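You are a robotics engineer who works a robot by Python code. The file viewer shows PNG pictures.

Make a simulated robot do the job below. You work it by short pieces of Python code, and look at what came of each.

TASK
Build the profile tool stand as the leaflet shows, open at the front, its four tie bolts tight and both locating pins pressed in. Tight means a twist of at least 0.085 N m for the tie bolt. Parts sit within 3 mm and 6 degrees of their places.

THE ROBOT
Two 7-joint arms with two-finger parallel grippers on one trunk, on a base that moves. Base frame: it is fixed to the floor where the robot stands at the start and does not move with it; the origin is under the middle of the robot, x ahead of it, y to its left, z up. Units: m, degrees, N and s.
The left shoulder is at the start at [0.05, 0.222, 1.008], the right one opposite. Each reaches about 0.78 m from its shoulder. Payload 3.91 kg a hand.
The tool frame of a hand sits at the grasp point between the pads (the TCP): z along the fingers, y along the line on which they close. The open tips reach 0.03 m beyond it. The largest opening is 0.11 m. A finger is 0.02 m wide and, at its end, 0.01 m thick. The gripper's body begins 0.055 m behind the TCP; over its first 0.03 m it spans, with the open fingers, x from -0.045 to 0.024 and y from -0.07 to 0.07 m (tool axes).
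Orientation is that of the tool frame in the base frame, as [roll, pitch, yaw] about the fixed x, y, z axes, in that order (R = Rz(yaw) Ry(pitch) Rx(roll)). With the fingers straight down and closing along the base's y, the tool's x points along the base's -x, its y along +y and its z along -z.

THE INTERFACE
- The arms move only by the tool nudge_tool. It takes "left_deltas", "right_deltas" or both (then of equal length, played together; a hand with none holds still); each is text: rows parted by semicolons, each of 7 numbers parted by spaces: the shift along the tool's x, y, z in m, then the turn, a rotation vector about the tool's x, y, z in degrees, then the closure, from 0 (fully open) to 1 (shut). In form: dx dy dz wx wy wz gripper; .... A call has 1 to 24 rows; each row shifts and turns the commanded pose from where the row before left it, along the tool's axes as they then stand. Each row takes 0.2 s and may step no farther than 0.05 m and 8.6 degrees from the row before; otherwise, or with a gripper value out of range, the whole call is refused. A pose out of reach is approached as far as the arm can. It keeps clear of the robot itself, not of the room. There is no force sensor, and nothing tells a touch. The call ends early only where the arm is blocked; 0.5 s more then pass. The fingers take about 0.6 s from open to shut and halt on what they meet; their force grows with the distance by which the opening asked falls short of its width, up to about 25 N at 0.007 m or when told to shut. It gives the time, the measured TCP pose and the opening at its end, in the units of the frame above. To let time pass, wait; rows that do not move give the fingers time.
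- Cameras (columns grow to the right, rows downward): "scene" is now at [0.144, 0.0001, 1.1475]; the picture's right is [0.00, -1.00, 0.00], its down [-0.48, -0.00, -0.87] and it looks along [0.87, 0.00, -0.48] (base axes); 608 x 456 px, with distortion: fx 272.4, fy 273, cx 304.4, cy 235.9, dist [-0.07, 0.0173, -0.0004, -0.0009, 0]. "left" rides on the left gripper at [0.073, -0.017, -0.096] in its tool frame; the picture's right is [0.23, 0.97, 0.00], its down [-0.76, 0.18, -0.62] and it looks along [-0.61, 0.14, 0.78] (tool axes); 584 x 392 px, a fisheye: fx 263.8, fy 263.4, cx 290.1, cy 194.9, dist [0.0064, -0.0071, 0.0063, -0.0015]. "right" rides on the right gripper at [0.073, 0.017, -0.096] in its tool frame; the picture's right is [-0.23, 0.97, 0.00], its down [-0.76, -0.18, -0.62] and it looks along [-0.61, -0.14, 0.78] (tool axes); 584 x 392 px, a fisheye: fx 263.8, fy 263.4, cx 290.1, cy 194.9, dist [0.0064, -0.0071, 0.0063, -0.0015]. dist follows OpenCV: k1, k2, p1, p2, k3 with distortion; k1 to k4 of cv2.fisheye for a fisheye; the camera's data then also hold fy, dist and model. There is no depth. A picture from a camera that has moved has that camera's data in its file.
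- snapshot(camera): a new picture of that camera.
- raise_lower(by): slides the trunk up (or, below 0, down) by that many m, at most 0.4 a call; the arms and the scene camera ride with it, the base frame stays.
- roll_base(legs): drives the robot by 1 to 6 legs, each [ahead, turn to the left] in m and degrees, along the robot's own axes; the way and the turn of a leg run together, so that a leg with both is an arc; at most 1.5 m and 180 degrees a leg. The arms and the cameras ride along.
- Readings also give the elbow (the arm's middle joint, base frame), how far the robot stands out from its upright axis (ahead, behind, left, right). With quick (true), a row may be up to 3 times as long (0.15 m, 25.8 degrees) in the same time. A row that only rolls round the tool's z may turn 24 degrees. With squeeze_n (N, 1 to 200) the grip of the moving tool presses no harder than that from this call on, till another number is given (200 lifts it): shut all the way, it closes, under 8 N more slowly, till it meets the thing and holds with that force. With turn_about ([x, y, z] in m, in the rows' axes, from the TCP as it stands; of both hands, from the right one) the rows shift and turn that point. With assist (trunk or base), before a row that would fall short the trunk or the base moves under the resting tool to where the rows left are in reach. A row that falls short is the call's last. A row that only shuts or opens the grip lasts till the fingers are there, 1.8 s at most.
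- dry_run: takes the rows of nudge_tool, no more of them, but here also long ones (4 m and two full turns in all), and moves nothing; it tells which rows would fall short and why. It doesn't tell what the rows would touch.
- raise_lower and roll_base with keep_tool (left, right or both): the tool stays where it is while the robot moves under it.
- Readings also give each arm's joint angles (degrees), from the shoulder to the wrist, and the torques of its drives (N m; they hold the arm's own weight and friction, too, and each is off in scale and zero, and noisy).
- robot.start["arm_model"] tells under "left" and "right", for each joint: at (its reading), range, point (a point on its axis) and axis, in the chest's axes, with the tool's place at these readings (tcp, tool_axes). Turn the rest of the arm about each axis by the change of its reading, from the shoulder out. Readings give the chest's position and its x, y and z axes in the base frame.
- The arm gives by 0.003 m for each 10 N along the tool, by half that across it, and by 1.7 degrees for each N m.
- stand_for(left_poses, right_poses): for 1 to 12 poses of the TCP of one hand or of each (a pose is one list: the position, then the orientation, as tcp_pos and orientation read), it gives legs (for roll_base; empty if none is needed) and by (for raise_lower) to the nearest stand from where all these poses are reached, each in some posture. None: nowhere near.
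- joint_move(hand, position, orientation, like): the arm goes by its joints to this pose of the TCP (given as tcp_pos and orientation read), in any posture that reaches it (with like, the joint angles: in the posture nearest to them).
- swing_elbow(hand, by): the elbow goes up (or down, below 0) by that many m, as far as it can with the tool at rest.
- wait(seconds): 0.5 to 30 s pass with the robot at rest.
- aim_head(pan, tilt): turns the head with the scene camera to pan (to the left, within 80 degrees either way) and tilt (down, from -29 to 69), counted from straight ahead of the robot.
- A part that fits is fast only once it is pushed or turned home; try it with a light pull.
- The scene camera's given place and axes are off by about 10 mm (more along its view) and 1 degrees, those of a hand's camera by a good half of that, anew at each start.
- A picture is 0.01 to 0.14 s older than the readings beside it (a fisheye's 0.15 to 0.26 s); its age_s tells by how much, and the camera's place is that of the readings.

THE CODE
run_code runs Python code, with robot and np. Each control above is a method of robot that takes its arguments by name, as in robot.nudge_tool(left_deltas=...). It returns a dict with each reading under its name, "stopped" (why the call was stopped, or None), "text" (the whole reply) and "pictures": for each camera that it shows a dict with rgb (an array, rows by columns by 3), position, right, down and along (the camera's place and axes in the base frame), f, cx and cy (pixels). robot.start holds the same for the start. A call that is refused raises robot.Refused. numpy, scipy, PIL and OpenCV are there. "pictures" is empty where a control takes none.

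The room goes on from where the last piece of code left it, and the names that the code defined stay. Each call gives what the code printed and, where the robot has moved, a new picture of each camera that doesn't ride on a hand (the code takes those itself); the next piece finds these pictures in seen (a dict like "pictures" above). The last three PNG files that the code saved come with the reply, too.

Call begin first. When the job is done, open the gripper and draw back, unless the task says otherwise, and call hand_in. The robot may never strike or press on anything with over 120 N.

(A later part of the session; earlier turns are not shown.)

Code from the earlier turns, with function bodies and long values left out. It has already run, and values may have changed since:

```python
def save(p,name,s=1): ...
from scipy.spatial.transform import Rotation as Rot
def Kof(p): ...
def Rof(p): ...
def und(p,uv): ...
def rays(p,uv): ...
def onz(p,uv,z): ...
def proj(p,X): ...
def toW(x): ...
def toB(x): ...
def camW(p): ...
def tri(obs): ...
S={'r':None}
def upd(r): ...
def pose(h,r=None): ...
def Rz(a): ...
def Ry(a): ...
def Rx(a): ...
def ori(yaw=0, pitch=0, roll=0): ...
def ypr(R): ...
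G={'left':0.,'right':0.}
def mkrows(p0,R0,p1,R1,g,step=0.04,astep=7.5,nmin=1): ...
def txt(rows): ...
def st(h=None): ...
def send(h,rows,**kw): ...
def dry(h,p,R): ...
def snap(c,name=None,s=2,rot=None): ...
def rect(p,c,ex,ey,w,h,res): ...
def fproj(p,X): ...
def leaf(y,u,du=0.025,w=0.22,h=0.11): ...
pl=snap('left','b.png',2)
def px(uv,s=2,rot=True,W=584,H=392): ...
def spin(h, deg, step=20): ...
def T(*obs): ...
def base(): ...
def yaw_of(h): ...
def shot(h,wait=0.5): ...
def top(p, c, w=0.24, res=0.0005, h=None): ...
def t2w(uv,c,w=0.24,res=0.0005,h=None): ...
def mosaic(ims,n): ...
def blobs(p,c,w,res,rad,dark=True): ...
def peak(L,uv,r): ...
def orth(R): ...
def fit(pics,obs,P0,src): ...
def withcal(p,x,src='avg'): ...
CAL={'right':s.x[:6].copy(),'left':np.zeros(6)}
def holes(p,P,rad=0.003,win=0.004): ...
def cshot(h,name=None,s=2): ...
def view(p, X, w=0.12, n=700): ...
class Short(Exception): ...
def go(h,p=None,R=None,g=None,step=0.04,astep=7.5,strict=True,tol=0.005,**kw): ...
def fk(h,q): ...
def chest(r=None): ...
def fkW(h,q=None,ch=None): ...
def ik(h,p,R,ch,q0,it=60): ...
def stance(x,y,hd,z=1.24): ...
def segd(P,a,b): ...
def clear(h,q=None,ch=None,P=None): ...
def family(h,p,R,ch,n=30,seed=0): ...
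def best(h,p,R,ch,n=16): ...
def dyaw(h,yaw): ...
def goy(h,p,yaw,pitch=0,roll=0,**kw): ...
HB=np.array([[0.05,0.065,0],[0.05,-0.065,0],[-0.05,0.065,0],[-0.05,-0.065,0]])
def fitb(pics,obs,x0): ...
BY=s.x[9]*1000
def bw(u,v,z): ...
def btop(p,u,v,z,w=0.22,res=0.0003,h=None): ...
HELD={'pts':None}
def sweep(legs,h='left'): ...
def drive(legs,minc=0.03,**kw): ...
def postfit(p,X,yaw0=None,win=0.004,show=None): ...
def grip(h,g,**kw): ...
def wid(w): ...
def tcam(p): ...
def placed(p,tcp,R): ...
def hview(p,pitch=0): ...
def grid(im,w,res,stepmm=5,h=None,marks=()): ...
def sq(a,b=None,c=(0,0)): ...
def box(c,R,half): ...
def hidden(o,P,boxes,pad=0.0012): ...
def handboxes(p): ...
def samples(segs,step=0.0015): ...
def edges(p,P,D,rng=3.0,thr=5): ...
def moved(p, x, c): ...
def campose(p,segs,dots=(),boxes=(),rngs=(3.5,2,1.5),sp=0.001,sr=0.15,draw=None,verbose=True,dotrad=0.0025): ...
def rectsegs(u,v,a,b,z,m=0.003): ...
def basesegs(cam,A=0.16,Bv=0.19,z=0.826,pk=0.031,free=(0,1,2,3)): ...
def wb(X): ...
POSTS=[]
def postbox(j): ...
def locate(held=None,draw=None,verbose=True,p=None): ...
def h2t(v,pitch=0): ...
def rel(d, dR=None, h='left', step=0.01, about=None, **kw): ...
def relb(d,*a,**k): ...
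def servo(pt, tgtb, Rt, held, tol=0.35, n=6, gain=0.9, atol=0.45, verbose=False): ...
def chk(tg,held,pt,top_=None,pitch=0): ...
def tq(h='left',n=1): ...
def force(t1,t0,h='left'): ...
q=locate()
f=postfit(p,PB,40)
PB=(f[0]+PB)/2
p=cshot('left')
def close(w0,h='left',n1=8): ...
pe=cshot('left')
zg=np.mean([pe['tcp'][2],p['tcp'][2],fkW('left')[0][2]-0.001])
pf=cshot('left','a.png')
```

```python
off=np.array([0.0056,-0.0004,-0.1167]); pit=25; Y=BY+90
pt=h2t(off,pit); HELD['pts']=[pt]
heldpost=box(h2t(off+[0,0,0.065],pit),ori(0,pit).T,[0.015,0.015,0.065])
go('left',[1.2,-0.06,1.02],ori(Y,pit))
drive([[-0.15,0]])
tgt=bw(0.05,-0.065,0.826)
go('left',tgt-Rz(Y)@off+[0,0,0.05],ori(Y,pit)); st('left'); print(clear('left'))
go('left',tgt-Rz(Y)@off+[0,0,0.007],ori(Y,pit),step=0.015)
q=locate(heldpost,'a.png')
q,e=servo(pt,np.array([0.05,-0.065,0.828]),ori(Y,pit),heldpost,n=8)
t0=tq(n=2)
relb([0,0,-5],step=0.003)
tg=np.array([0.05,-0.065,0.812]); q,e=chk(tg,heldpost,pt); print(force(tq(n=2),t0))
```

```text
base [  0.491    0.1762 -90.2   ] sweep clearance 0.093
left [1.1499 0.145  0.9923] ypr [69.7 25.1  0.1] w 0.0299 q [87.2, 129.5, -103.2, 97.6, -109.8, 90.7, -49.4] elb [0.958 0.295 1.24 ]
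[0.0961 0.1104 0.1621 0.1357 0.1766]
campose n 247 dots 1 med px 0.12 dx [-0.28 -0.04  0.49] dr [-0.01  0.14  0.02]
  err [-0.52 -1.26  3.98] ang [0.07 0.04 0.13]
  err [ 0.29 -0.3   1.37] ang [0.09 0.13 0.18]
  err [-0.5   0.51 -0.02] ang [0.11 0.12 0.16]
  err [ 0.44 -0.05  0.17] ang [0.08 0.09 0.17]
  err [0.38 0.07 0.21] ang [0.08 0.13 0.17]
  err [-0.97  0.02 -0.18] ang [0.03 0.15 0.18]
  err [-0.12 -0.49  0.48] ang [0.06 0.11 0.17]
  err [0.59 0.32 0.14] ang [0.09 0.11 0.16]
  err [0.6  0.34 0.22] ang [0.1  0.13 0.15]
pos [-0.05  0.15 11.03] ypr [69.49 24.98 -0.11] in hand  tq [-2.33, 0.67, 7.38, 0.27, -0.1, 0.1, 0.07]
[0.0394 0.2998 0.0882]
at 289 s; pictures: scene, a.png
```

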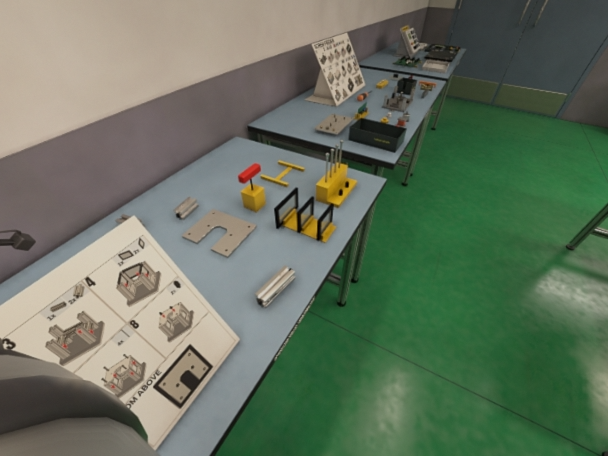

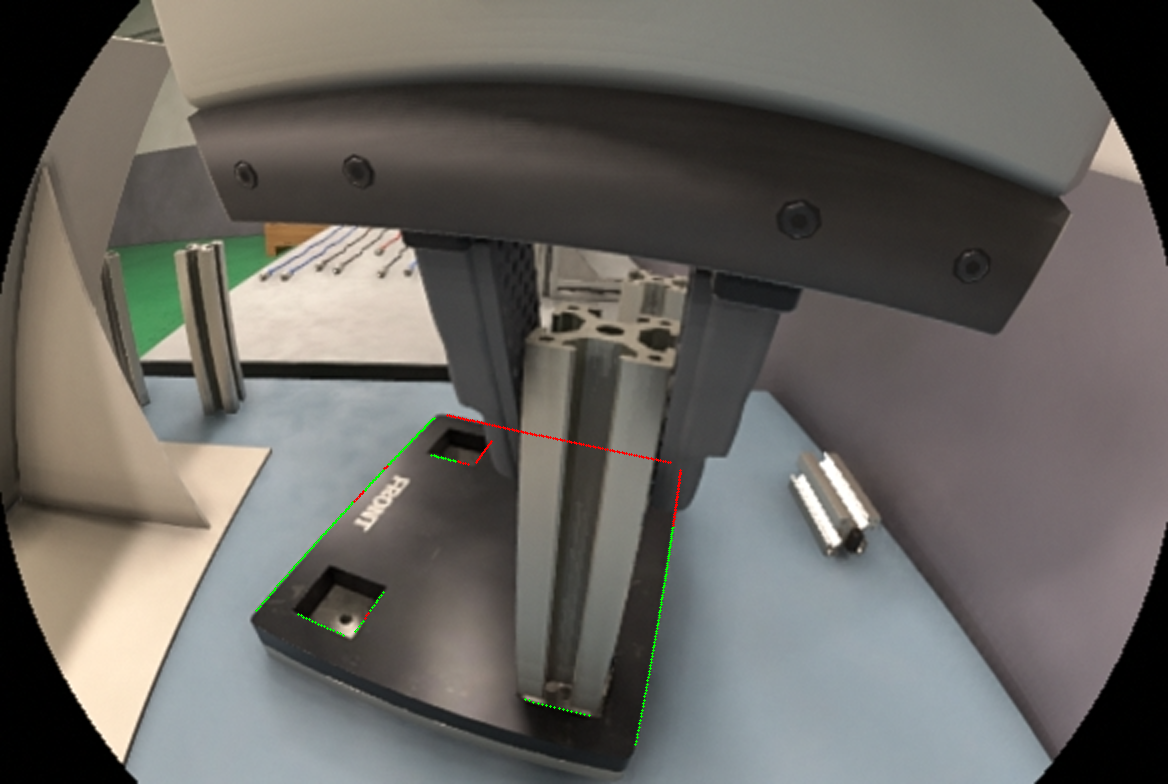

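```python
relb([0,0,-7],step=0.003); q,e=chk(tg,heldpost,pt); print(force(tq(n=2),t0))
relb([0,0,-(e[2]+1.0)],step=0.003); q,e=chk(tg,heldpost,pt); print(force(tq(n=2),t0))
assert e[2]<1.5
relb([0,0,0.5]); print(grip('left',wid(0.045))); HELD['pts']=None
rel(Rz(Y)@[-0.01,0,0.07],step=0.02); POSTS.append(1)
go('left',bw(0.05,-0.02,1.01),ori(Y,0))
q=locate(draw='a.png')
for j in POSTS: f=postfit(q,bw(*HB[j][:2],0.942),BY); print(wb(f[0]),f[1]-BY,f[2])
print(pl['position'],[onz(pl,px([uv]),0.93) for uv in((412,684),(447,570))])
```

```text
pos [-0.23  0.18  4.45] ypr [69.5  25.   -0.15] in hand  tq [-2.35, -0.08, 7.35, 0.73, -0.05, 0.2, 0.02]
[ 0.1332  0.5015 -0.3972]
pos [-0.19  0.44  0.4 ] ypr [69.47 25.07 -0.1 ] in hand  tq [-1.88, -0.04, 6.23, 0.66, 0.04, -0.04, 0.03]
[0.2828 0.2782 3.5337]
0.0448
campose n 345 dots 1 med px 0.09 dx [-0.39 -0.15  0.09] dr [-0.04  0.05 -0.03]
[0.0504 0.0655 0.942 ] 0.376833998177009 16.105886687485143
[ 0.05   -0.0655  0.942 ] 0.12308029895006811 15.912727772535412
[0.7887 0.244  1.3473] [array([[0.7989, 0.3838, 0.93  ]]), array([[0.9004, 0.3877, 0.93  ]])]
at 297 s; pictures: scene, a.png
```

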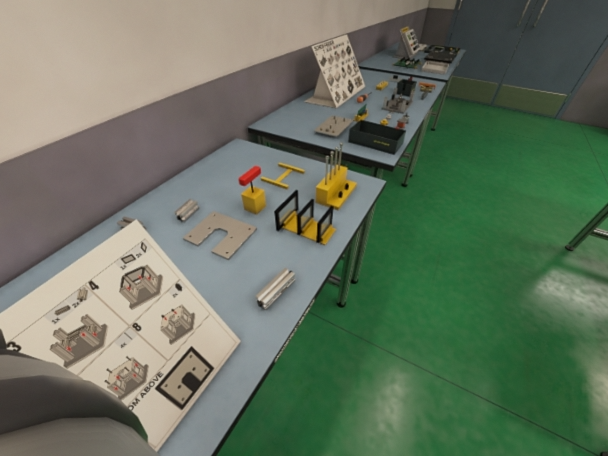

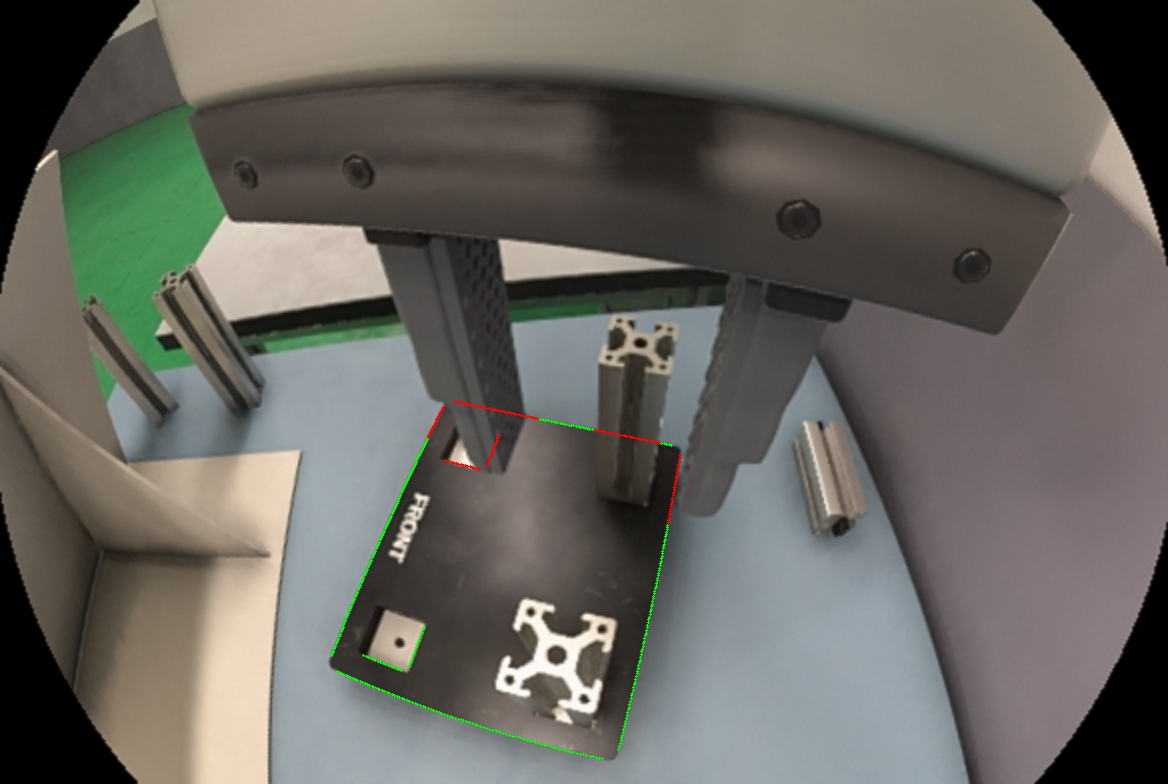

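```python
plc=dict(pl); x=CAL['left']; Rc=orth(Rof(pl)); plc['position']=pl['position']+Rc@x[:3]; plc['right'],plc['down'],plc['along']=(Rc@Rot.from_rotvec(x[3:]).as_matrix()).T
PC=onz(plc,px([(412,684)]),0.93)[0]; PD=onz(plc,px([(447,570)]),0.93)[0]; print(PC,PD)
print('leaflet top left',tri([(plc,px((505,481))[0]),(q,px((52,152))[0])]), 'bottom left',onz(plc,px([(499,735)]),0.802))
print('pneum bench',onz(plc,px([(321,738),(503,300),(160,600)]),0.80))
print(tri([(plc,px((321,738))[0]),(q,px((157,335))[0])]))
save(top(plc,(PC+PD)/2,0.24,0.0003),'a.png')
```

```text
[0.7975 0.3863 0.93  ] [0.8981 0.392  0.93  ]
leaflet top left (array([0.9235, 0.3275, 1.0679]), [2.0, 2.0]) bottom left [[0.7784 0.3301 0.802 ]]
pneum bench [[0.7044 0.5053 0.8   ]
 [1.3572 0.5216 0.8   ]
 [0.7493 0.7981 0.8   ]]
(array([0.7025, 0.5142, 0.7844]), [1.4, 1.4])
at 297 s; pictures: a.png
```

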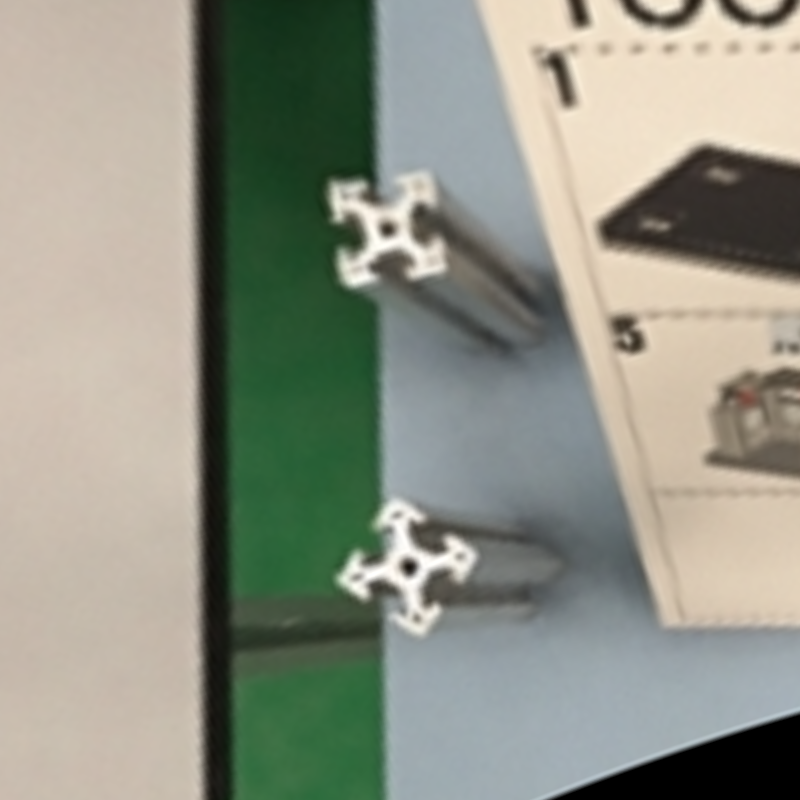

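```python
def can(h,p,R):
    p0,R0=pose(h); rv=Rot.from_matrix(R0.T@R).as_rotvec()
    t=robot.dry_run(**{h+'_deltas':txt([[*(R0.T@(np.array(p)-p0)),*np.degrees(rv),G[h]]])})['text']
    return 'every row is in reach' in t,t
def mv(p,yaw,pitch=0,roll=0,h='left',**kw):
    d=dyaw(h,yaw)
    if abs(d)>100: spin(h,d)
    ok,t=can(h,p,ori(yaw,pitch,roll))
    if not ok: print(t); st(h); raise Short()
    r=go(h,p,ori(yaw,pitch,roll),**kw); c=clear(h)
    if c.min()<0.03: print('LOW CLEARANCE',c)
    return r
mv([1.15,0.12,1.12],60)
mv([1.0,-0.05,1.17],30); st('left')
mv([0.88,-0.12,1.17],0); st('left')
drive([[0,60],[-0.1,0]]); st(); print(clear('left'))
robot.aim_head(pan=35,tilt=45)
```

```text
left [ 1.0001 -0.0505  1.1693] ypr [29.8  0.3  0.1] w 0.0448 q [68.1, 117.6, -53.8, 114.1, -74.0, 100.9, -58.8] elb [0.986 0.232 1.299]
left [ 0.8775 -0.1214  1.1715] ypr [ 0.1 -0.2 -0.2] w 0.0448 q [65.2, 91.9, -40.0, 122.8, -75.1, 110.3, -55.6] elb [1.011 0.111 1.257]
base [  0.4108   0.2247 -30.9   ] sweep clearance 0.033
left [0.8559 0.4072 1.172 ] ypr [59.7 -0.2 -0.2] w 0.0448 q [65.2, 91.9, -40.0, 122.8, -74.9, 110.3, -55.6] elb [0.722 0.642 1.257]
right [ 0.5221 -0.1858  1.1732] ypr [-110.6   -0.1   -0.1] w 0.1102 q [98.5, 75.6, -71.9, 127.8, -71.2, 109.2, -44.3] elb [ 0.272 -0.281  1.266]
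base [0.4108 0.2247] -30.9 chest z 1.2429 t 305.7
[0.3101 0.2494 0.1868 0.1473 0.1901]
at 307 s; pictures: scene
```

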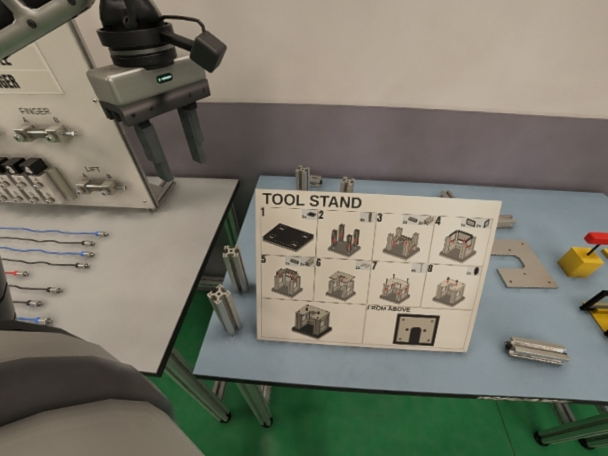

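```python
sc=camW(seen['scene']); print('board corner',onz(sc,[(155,212),(170,180)],0.79))
spin('left',210); st('left')
mv([0.895,0.43,1.1],278,15)
mv(PD+Rz(278)@[-0.02,0,0.05],278,20,g=wid(0.06)); st('left'); print(clear('left'))
p=cshot('left','a.png'); f=postfit(p,PD,8,win=0.006); print(f)
print('leaflet edge',)
```

```text
board corner [[1.1701 0.7487 0.79  ]
 [1.3547 0.7789 0.79  ]]
left [0.857  0.4064 1.1738] ypr [-90.3   0.4   0. ] w 0.0448 q [58.7, 92.3, -33.4, 122.6, -74.4, 110.1, 154.1] elb [0.724 0.641 1.255]
SHORT left [-0.0012 -0.006   0.0012] 0.2 []
left [0.8941 0.4058 0.9812] ypr [-81.9  20.1  -0.1] w 0.0601 q [48.9, 100.9, -71.6, 116.7, -79.5, 51.0, 139.1] elb [0.694 0.657 1.275]
Traceback (most recent call last):
  File "code52", line 5, in <module>
    mv(PD+Rz(278)@[-0.02,0,0.05],278,20,g=wid(0.06)); st('left'); print(clear('left'))
    ~~^^^^^^^^^^^^^^^^^^^^^^^^^^^^^^^^^^^^^^^^^^^^^^
  File "code51", line 11, in mv
    r=go(h,p,ori(yaw,pitch,roll),**kw); c=clear(h)
  File "code27", line 12, in go
    if strict: st(h); raise Short()
                      ^^^^^^^^^^^^^
Short
at 312 s; pictures: scene
```

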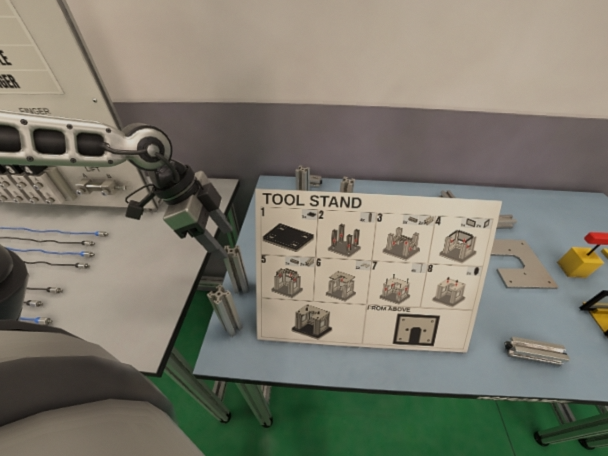

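```python
print(S['r']['text'])
p=cshot('left','a.png'); st(); print(clear('left'), fkW('left')[0]); f=postfit(p,PD,8,win=0.006); print(f)
```

```text
clock: 312.2
left_tcp_pos: [0.9107, -0.0425, 0.9812]
left_orientation: [-179.9, 20.1, 143.9]
left_width: 0.0601
left_joint angles: [48.9, 100.9, -71.6, 116.7, -79.5, 51.0, 139.1]
left_joint torques: [2.45, 9.08, 6.76, 1.31, 0.15, -0.35, 0.09]
left_elbow: [0.5913, -0.0113, 1.275]
right_tcp_pos: [1.0756, -0.7216, 1.173]
right_orientation: [-179.9, -0.1, 115.2]
right_width: 0.1102
right_joint angles: [98.5, 75.6, -71.8, 127.8, -71.2, 109.2, -44.3]
right_joint torques: [5.66, -1.32, 5.03, -0.54, -0.07, -0.1, 0.03]
right_elbow: [0.9692, -0.9692, 1.2606]
left joints allow a turn about the tool's z of: [310.0, -30.0]
trunk travel left (down, up): [-0.485, -0.003]
robot x, y, heading: [0.7032, -0.5154, 14.9]
stands out: [0.378, 0.293, 0.575, 0.571]
chest position: [0.7031, -0.5184, 1.2429]
chest axes: [[0.9653, 0.2611, 0.0001], [-0.2611, 0.9653, 0.0001], [-0.0001, -0.0001, 1.0]]
head pan, tilt: [35.0, 45.0]
left [0.894  0.4057 0.9816] ypr [-82.   20.1   0. ] w 0.0601 q [48.9, 101.0, -71.5, 116.8, -79.5, 51.1, 139.2] elb [0.694 0.657 1.275]
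right [ 0.5223 -0.1859  1.1729] ypr [-110.6   -0.1   -0.2] w 0.1102 q [98.5, 75.6, -71.9, 127.8, -71.2, 109.2, -44.3] elb [ 0.271 -0.282  1.261]
base [0.4104 0.2249] -30.9 chest z 1.2429 t 312.7
[0.3236 0.1169 0.0752 0.0609 0.1395] [0.894  0.4063 0.981 ]
(array([0.897 , 0.3905, 0.93  ]), np.float64(7.561473031572336), np.float64(16.120774634007763), np.float64(339.68902587890625))
at 313 s; pictures: scene, a.png
```

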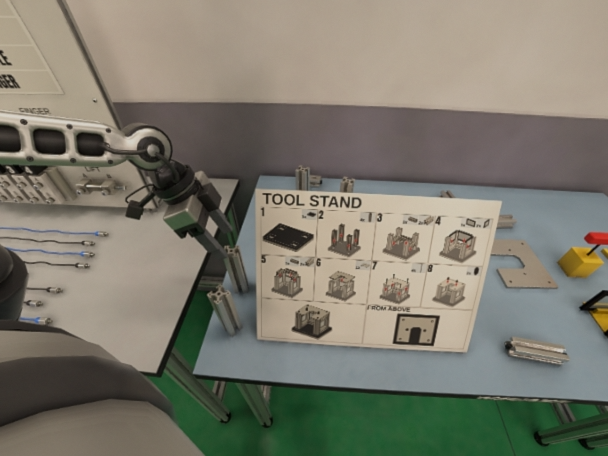

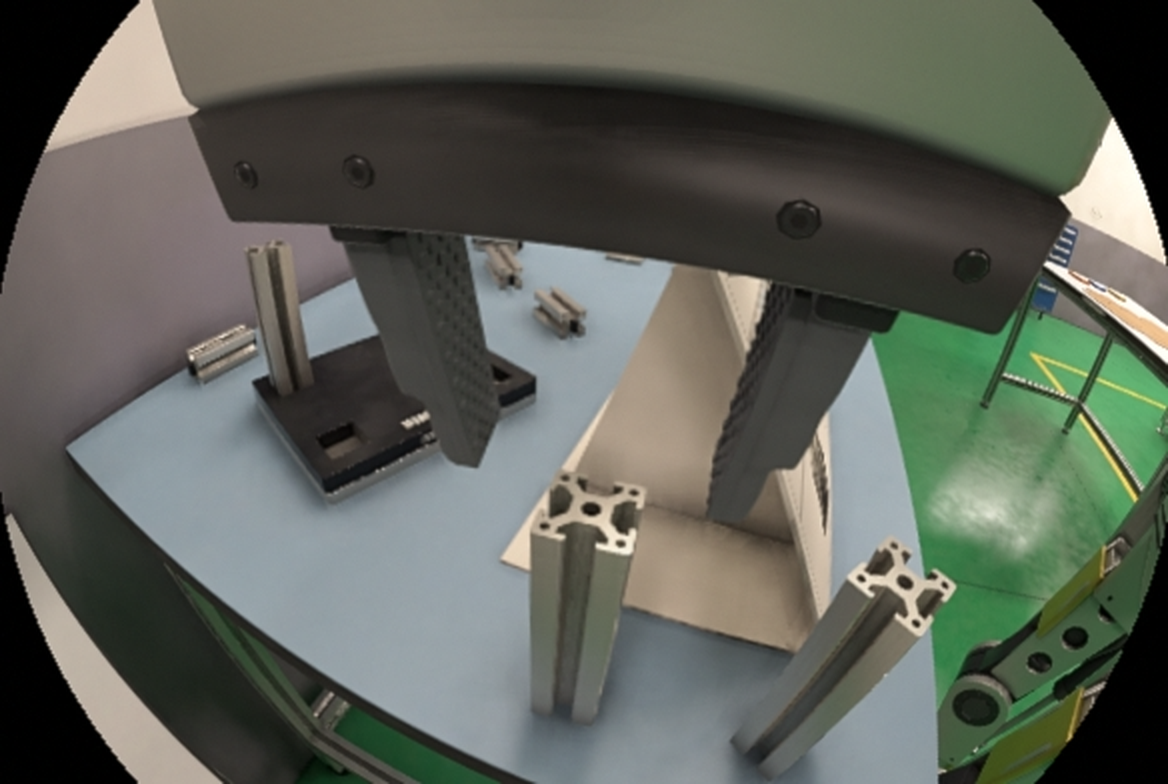

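```python
go.__defaults__=(None,None,None,0.04,7.5,True,0.009)
def settle(p,R,h='left',n=2,tol=0.0012):
    for i in range(n):
        upd(robot.wait(seconds=0.5))
        if np.linalg.norm(pose(h)[0]-p)<tol and np.degrees(Rot.from_matrix(pose(h)[1]@R.T).magnitude())<0.5: break
        go(h,p,R)
def pickpost(P,yaw,pit):
    R=ori(yaw,pit); g=P+Rz(yaw)@[-0.0002*pit,0,-0.014]
    settle(g+[0,0,0.055]-Rz(yaw)@[0.0005*pit,0,0],R)
    go('left',g,R,step=0.02); settle(g,R)
    p=cshot('left'); print('post in hand frame',Rz(yaw).T@(postfit(p,P,(yaw+45)%90-45)[0]-p['tcp']),clear('left'))
    print(close(0.038))
    pe=cshot('left'); zg=np.mean([pe['tcp'][2],p['tcp'][2],fkW('left')[0][2]-0.0005]); print(zg, ypr(pe['R']))
    rel([0,0,0.04],step=0.02)
    pf=cshot('left','a.png'); print(postfit(hview(pf,pit),[0.0002*pit,0,0.93-zg],0),pf['w'])
    save(np.hstack([grid(top(hview(pf,pit),[0.0002*pit,0,z-zg],0.06,0.0001),0.06,0.0001,marks=[sq(0.03)]) for z in (0.80,0.93)]),'b.png')
    return zg
PD=f[0]; print(postfit(p,PC,-35,win=0.006))
zg=pickpost(PD,277.6,20)
```

```text
(array([0.7956, 0.3844, 0.93  ]), np.float64(-34.82250004505646), np.float64(15.850083918697631), np.float64(389.0282287597656))
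post in hand frame [0.0036 0.0013 0.013 ] [0.3089 0.0844 0.0576 0.044  0.1212]
(0.03, 0.0299)
0.9167081290275173 [-82.5  20.    0. ]
(array([ 0.0025, -0.0003,  0.0133]), np.float64(0.5070624856425902), np.float64(15.981240821070989), np.float64(243.14715576171875)) 0.0299
at 322 s; pictures: scene, a.png, b.png
```

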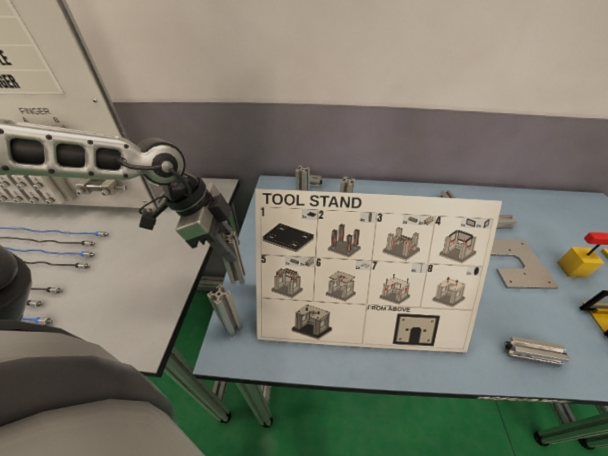

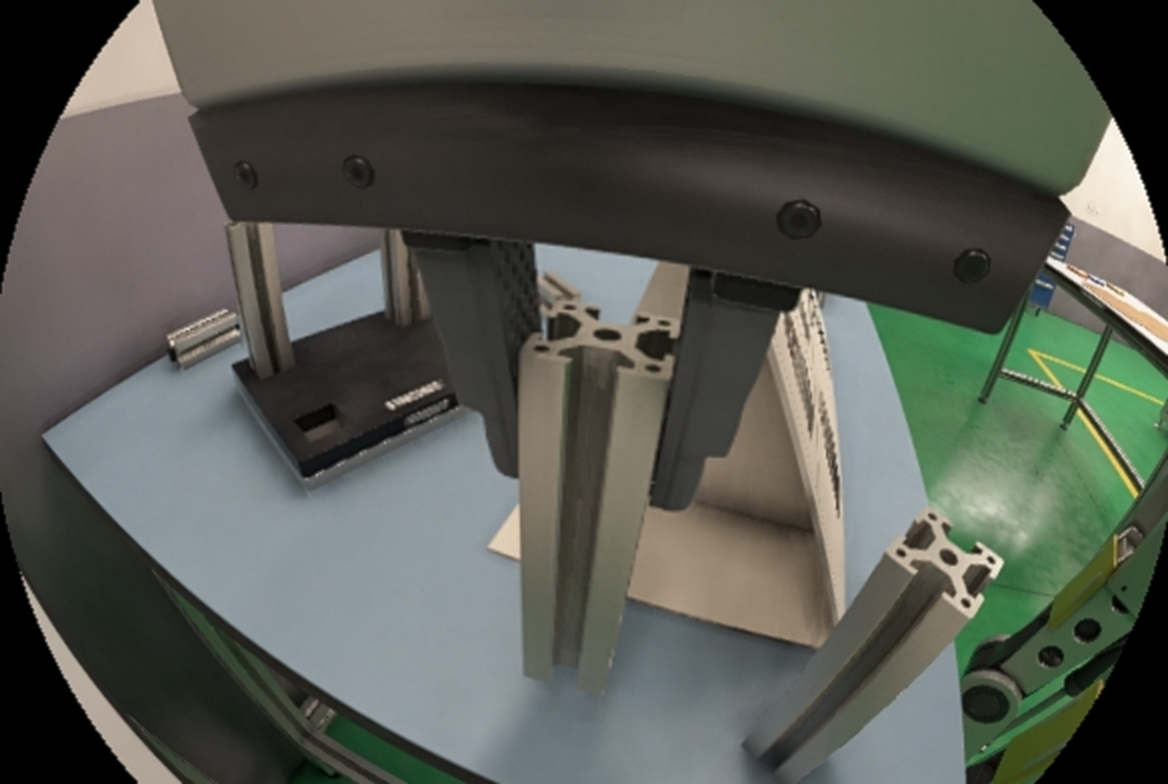

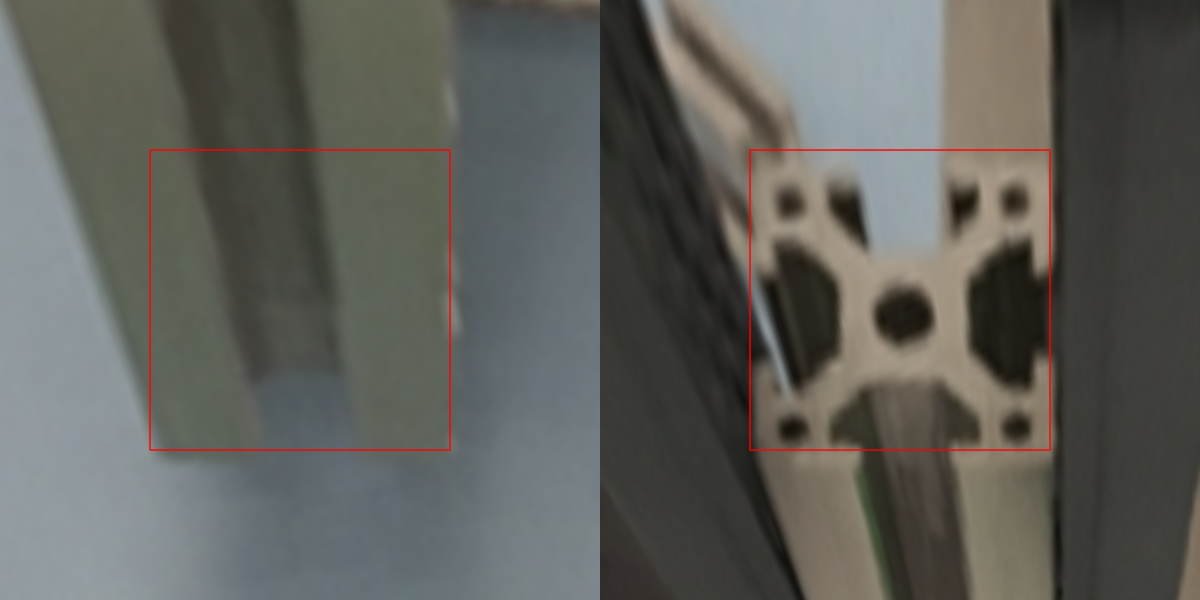

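```python
def placepost(j,off,Y,pit):
    pt=h2t(off,pit); held=box(h2t(off+[0,0,0.065],pit),ori(0,pit).T,[0.015,0.015,0.065])
    u,v,_=HB[j]; tgt=bw(u,v,0.826)
    mv(tgt-Rz(Y)@off+[0,0,0.04],Y,pit); st('left'); print(clear('left'))
    go('left',tgt-Rz(Y)@off+[0,0,0.009],ori(Y,pit),step=0.015)
    q=locate(held,'a.png')
    q,e=servo(pt,np.array([u,v,0.828]),ori(Y,pit),held,n=8,gain=0.8,tol=0.4)
    t0=tq(n=2); relb([0,0,-5],step=0.003)
    tg=np.array([u,v,0.812]); q,e=chk(tg,held,pt); F=force(tq(n=2),t0); print(F)
    if e[2]>12.6 or F[2]>4: print('not in'); return False
    relb([0,0,-7],step=0.003); q,e=chk(tg,held,pt); F=force(tq(n=2),t0); print(F)
    if F[2]>6: print('stuck'); return False
    relb([0,0,-(e[2]+1.0)],step=0.003); q,e=chk(tg,held,pt); print(force(tq(n=2),t0))
    if e[2]>1.5: return False
    relb([0,0,0.5]); print(grip('left',wid(0.045))); HELD['pts']=None
    rel(Rz(Y)@[-0.0004*pit,0,0.07],step=0.02); POSTS.append(j); return True
off=np.array([0.003,-0.0006,-0.1167]); HELD['pts']=[h2t(off,20)]
mv([0.90,0.44,0.98],277,20)
mv([0.96,0.47,1.0],262,20)
drive([[0.09,0]]); st('left')
print(placepost(2,off,BY+270,20))
```

```text
base [  0.4869   0.1754 -30.8   ] sweep clearance 0.103
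left [1.0394 0.4227 1.0023] ypr [-98.2  19.7   0.1] w 0.0299 q [52.6, 95.4, -67.4, 92.3, -67.4, 69.3, 103.7] elb [0.792 0.601 1.254]
left [1.1066 0.3084 0.985 ] ypr [-110.3   20.     0.1] w 0.0299 q [59.9, 68.0, -62.4, 73.9, -80.7, 81.8, 101.9] elb [0.879 0.514 1.188]
[0.1479 0.1205 0.1523 0.1088 0.1822]
campose n 145 dots 0 med px 0.09 dx [0.27 0.38 0.9 ] dr [-0.03 -0.05 -0.04]
  err [-2.55  0.62  6.73] ang [ 0.07  0.2  -0.11]
  err [-0.87 -0.59  1.24] ang [ 0.07  0.12 -0.11]
  err [ 0.15 -0.23 -0.21] ang [ 0.08  0.18 -0.12]
pos [ 0.01  0.98 10.29] ypr [-110.34   20.      0.13] in hand  tq [7.28, 8.25, 8.35, 1.92, 0.38, -0.23, 0.0]
[-0.3849  0.4     0.2825]
pos [-0.01 -0.03  3.59] ypr [-110.3    19.95    0.07] in hand  tq [6.94, 9.04, 7.82, 2.12, 0.39, -0.15, 0.05]
[-0.2278  0.039   0.2792]
pos [-0.03 -0.04  0.69] ypr [-110.33   20.04    0.12] in hand  tq [6.22, 8.21, 7.15, 1.6, 0.21, -0.1, 0.01]
[ 0.01   -0.0508  2.1537]
0.0448
True
at 341 s; pictures: scene, a.png
```

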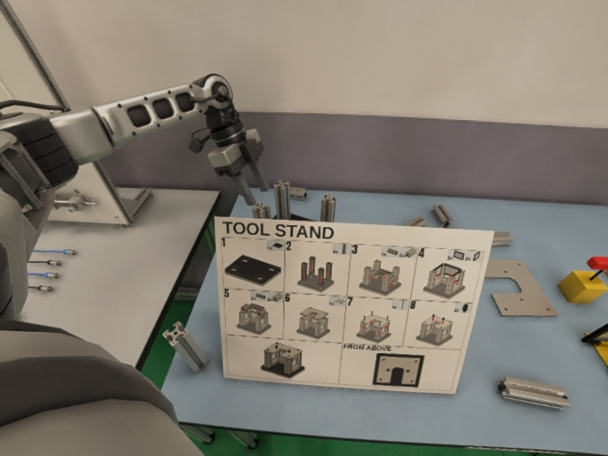

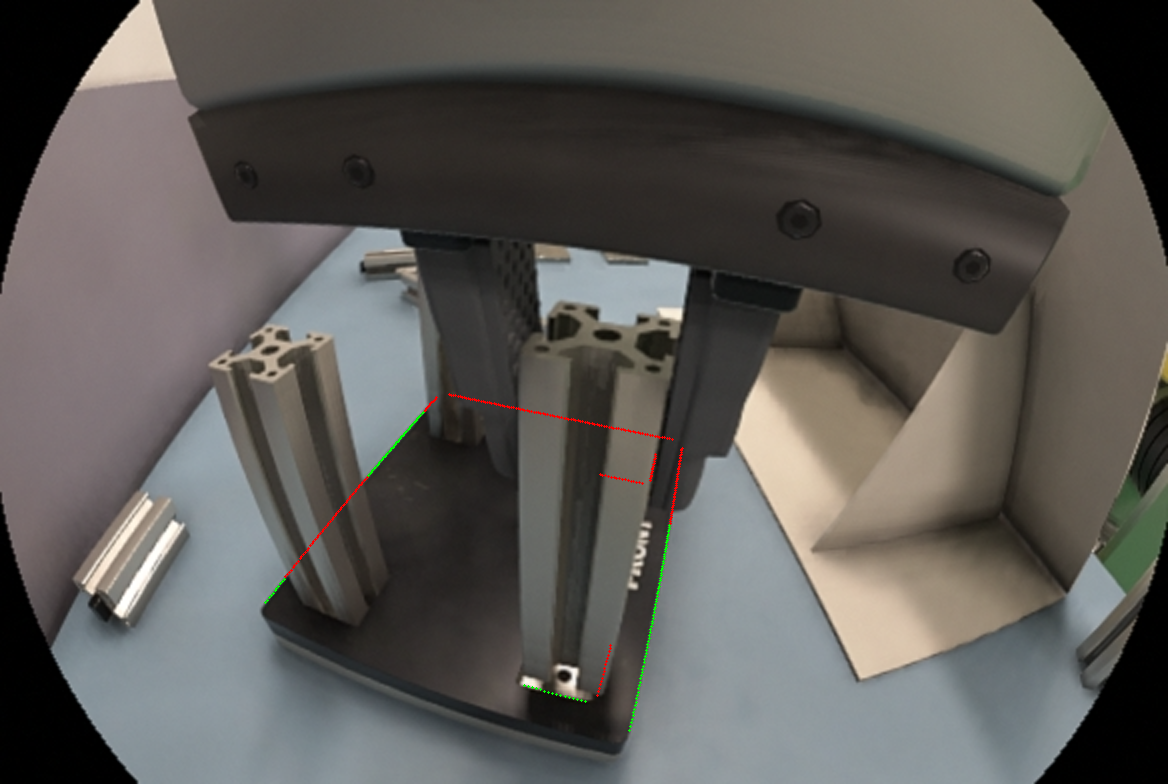

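```python
mv([1.06,0.42,1.08],245,5)
spin('left',-200); st('left')
mv([1.0,0.45,1.08],10,0)
drive([[-0.09,0]])
mv([0.84,0.45,1.06],-20,0); print(clear('left'))
mv(PC+[0,0,0.06],-34.8,0,g=wid(0.06)); st('left'); print(clear('left'))
p=cshot('left'); f=postfit(p,PC,-35,win=0.006); print(f); PC=f[0]
zg=pickpost(PC,f[1],0)
```

```text
left [1.0599 0.4222 1.0815] ypr [45.1 -4.9 -1.8] w 0.0448 q [58.4, 87.9, -51.9, 92.0, -85.7, 95.6, -99.9] elb [0.817 0.581 1.236]
base [  0.4112   0.2186 -30.8   ] sweep clearance 0.102
[0.3298 0.1724 0.1275 0.0903 0.1752]
left [0.7945 0.3866 0.9901] ypr [-34.8   0.1  -0.2] w 0.0597 q [47.0, 98.0, -65.6, 140.3, -100.8, 73.9, -139.1] elb [0.704 0.648 1.264]
[0.317  0.1218 0.0911 0.0777 0.1568]
(array([0.7967, 0.3857, 0.93  ]), np.float64(-34.5346832605143), np.float64(15.96559351481261), np.float64(437.41845703125))
post in hand frame [-0.0018  0.0012  0.0128] [0.301  0.0858 0.0604 0.0477 0.1251]
(0.0299, 0.0298)
0.9175502149459581 [-34.5  -0.   -0. ]
(array([-0.0018, -0.0004,  0.0124]), np.float64(1.9567725052323462e-05), np.float64(15.980583567682245), np.float64(218.22706604003906)) 0.0298
at 361 s; pictures: scene, a.png, b.png
```

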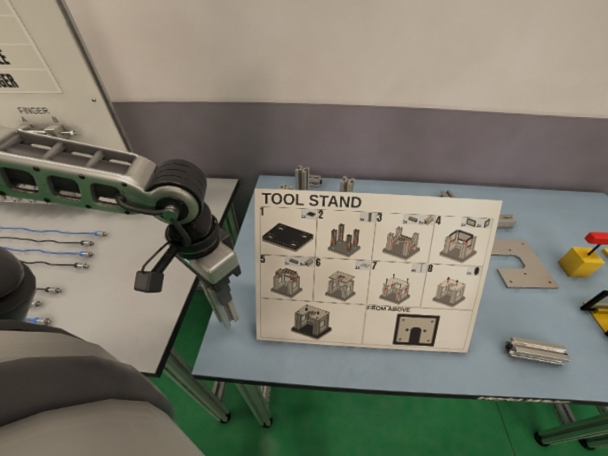

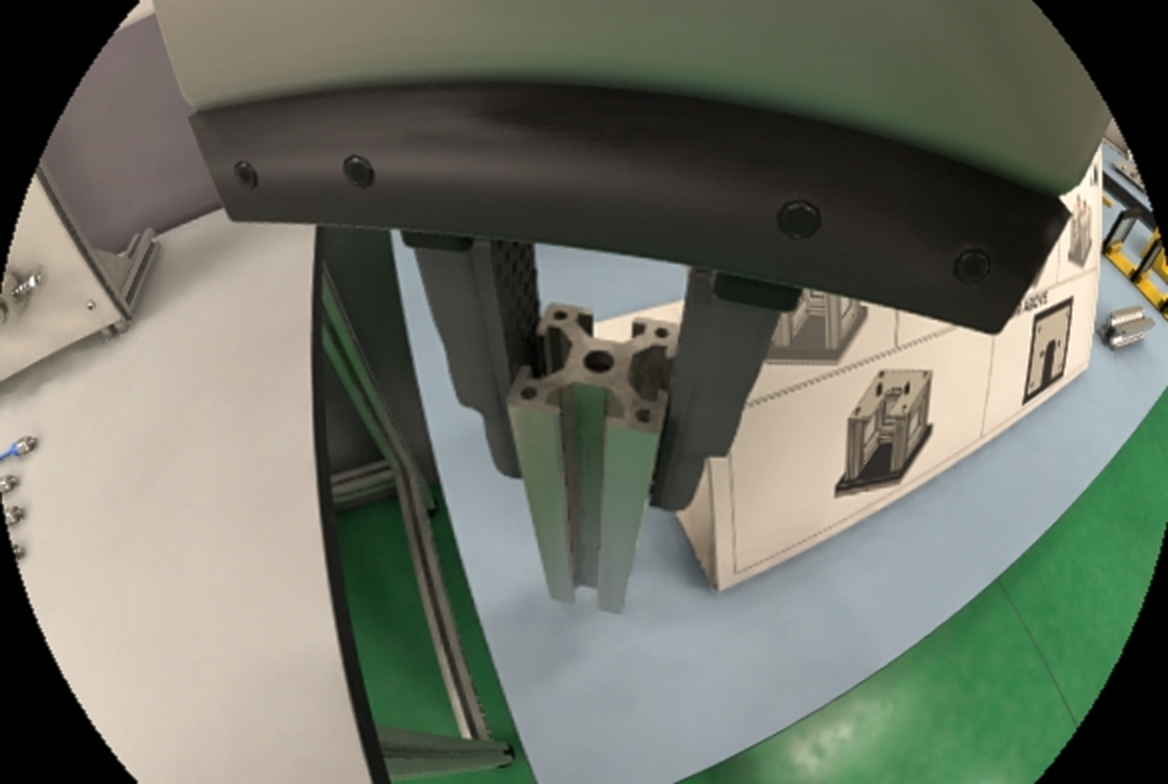

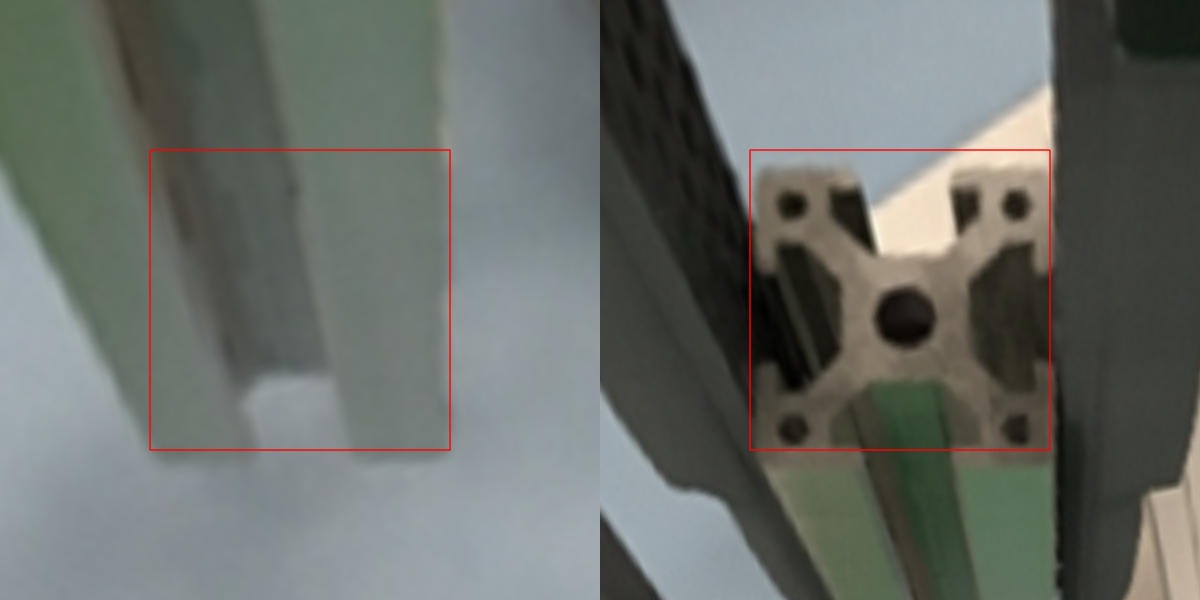

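```python
off=np.array([-0.0013,-0.0003,-0.1175]); HELD['pts']=[h2t(off,0)]
mv([0.82,0.43,1.06],-25,0)
mv([0.96,0.47,1.09],10,0); print(clear('left'))
drive([[0.09,0]]); 
mv([1.07,0.33,1.095],60,0); print(clear('left'))
mv([1.06,0.19,1.095],69.6,0); print(clear('left')); st('left')
print(placepost(3,off,BY+90,0))
```

```text
[0.3065 0.1998 0.1492 0.1074 0.1388]
base [  0.4854   0.1736 -30.6   ] sweep clearance 0.105
[0.1636 0.1479 0.1511 0.1124 0.1454]
[0.107  0.1136 0.149  0.1023 0.1526]
left [1.0635 0.1897 1.0963] ypr [69.6  0.2 -0.3] w 0.0298 q [79.4, 51.8, -66.3, 88.7, -97.4, 105.0, -45.3] elb [0.925 0.436 1.22 ]
left [1.0567 0.185  0.9817] ypr [69.5 -0.1  0.2] w 0.0298 q [67.3, 51.5, -70.4, 88.4, -103.7, 91.1, -45.5] elb [0.916 0.436 1.173]
[0.0801 0.0557 0.0892 0.0568 0.098 ]
campose n 90 dots 0 med px 0.10 dx [-0.13 -0.54  1.72] dr [-0.16  0.01  0.02]
  err [-1.08 -1.86 10.6 ] ang [ 0.06 -0.34  0.05]
  err [-0.74 -0.01  1.36] ang [0.07 0.29 0.02]
  err [-0.2   0.6   0.62] ang [0.04 0.32 0.  ]
  err [ 0.22 -0.33  0.29] ang [ 0.02  0.24 -0.02]
pos [ 0.74  0.05 10.94] ypr [69.52 -0.01 -0.22] in hand  tq [8.58, 4.4, 8.2, 2.27, 0.07, -0.1, -0.03]
[ 0.0098  0.0258 -0.9004]
pos [ 0.43 -0.27  4.29] ypr [69.57  0.03 -0.18] in hand  tq [8.44, 4.17, 8.05, 2.17, 0.08, -0.09, -0.01]
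[ 0.0849 -0.194  -0.5934]
pos [0.69 0.04 1.24] ypr [69.6   0.06 -0.16] in hand  tq [7.55, 3.44, 6.27, 1.77, 0.05, -0.32, 0.01]
[-0.5164  0.6162  4.2306]
0.0448
True
at 385 s; pictures: scene, a.png
```

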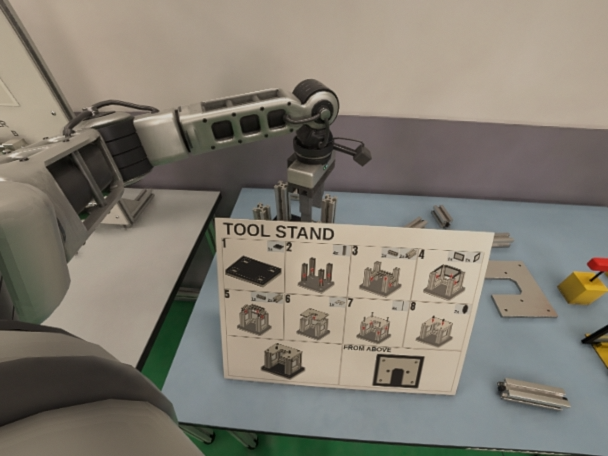

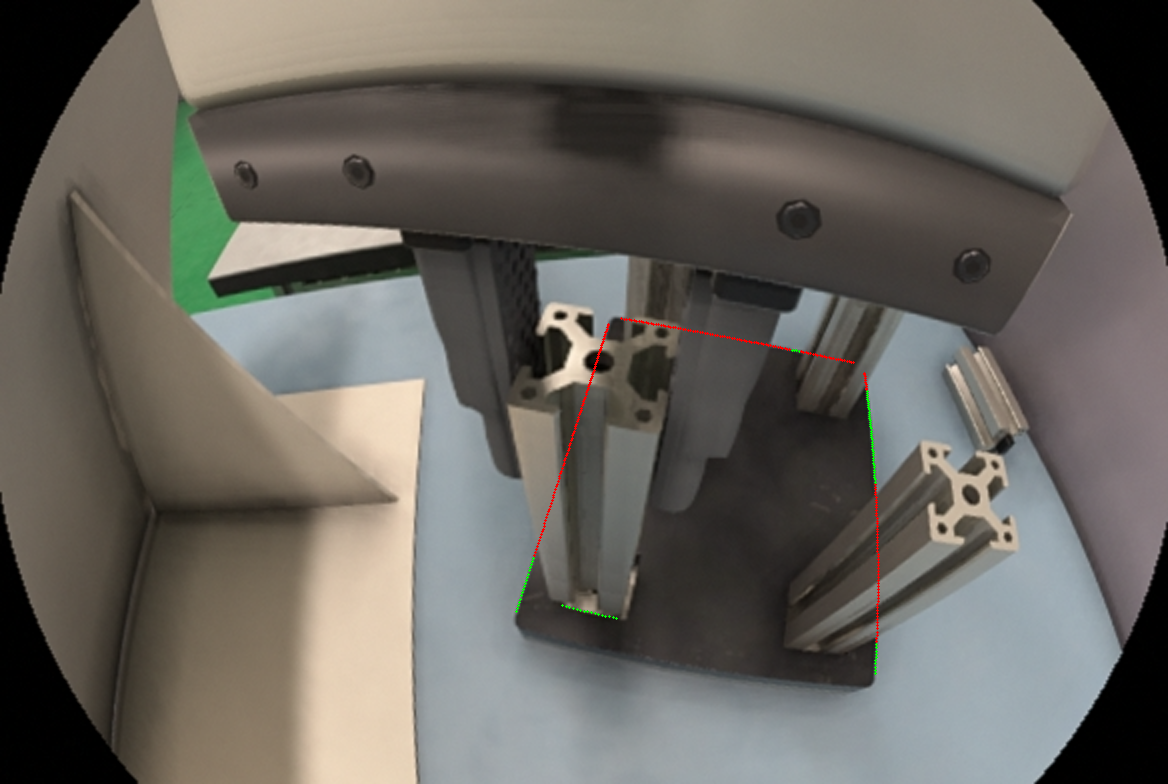

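```python
mv(bw(0,0.0,1.06),69.6,0,g=0)
q1=locate(draw='a.png')
def posts(q,js=(0,1,2,3)):
    out={}
    for j in js:
        f=postfit(q,bw(*HB[j][:2],0.942),BY,win=0.003); out[j]=np.r_[(wb(f[0])-HB[j])[:2]*1000,f[1]-BY,f[2],f[3]]; print('  post',j,np.round(out[j],2))
    return out
posts(q1)
mv(bw(0,0.0,1.06),159.6,0); q2=locate(); posts(q2)
mv(bw(0,0.0,1.06),249.6,0); q3=locate(); posts(q3)
save(np.hstack([btop(q,0,0,0.942,0.19,0.0003,0.16) for q in (q1,q2)]),'b.png')
```

```text
campose n 237 dots 0 med px 0.11 dx [-0.25 -0.55  0.89] dr [-0.1   0.03 -0.05]
  post 0 [  0.27   0.42   0.52  16.02 251.77]
  post 1 [  0.08  -0.5   -0.27  16.02 392.68]
  post 2 [  0.25   0.2    0.68  15.92 299.9 ]
  post 3 [  0.44  -0.05   0.2   15.97 431.59]
campose n 259 dots 0 med px 0.12 dx [0.64 0.41 1.03] dr [0.09 0.02 0.31]
  post 0 [ -0.03   0.95   0.68  15.92 462.19]
  post 1 [  0.57  -0.11   0.37  16.11 434.79]
  post 2 [ -0.23   0.34   0.53  16.02 331.56]
  post 3 [  0.39  -0.18   1.02  16.19 323.74]
campose n 244 dots 0 med px 0.07 dx [0.21 0.19 1.18] dr [ 0.02 -0.04 -0.03]
  post 0 [ -0.46   0.68   0.82  16.06 345.63]
  post 1 [ -0.31  -0.33   0.2   15.97 328.65]
  post 2 [ -0.13   0.06   0.68  15.92 204.82]
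  post 3 [ -0.2    0.25   0.68  15.92 348.68]
at 393 s; pictures: scene, a.png, b.png
```

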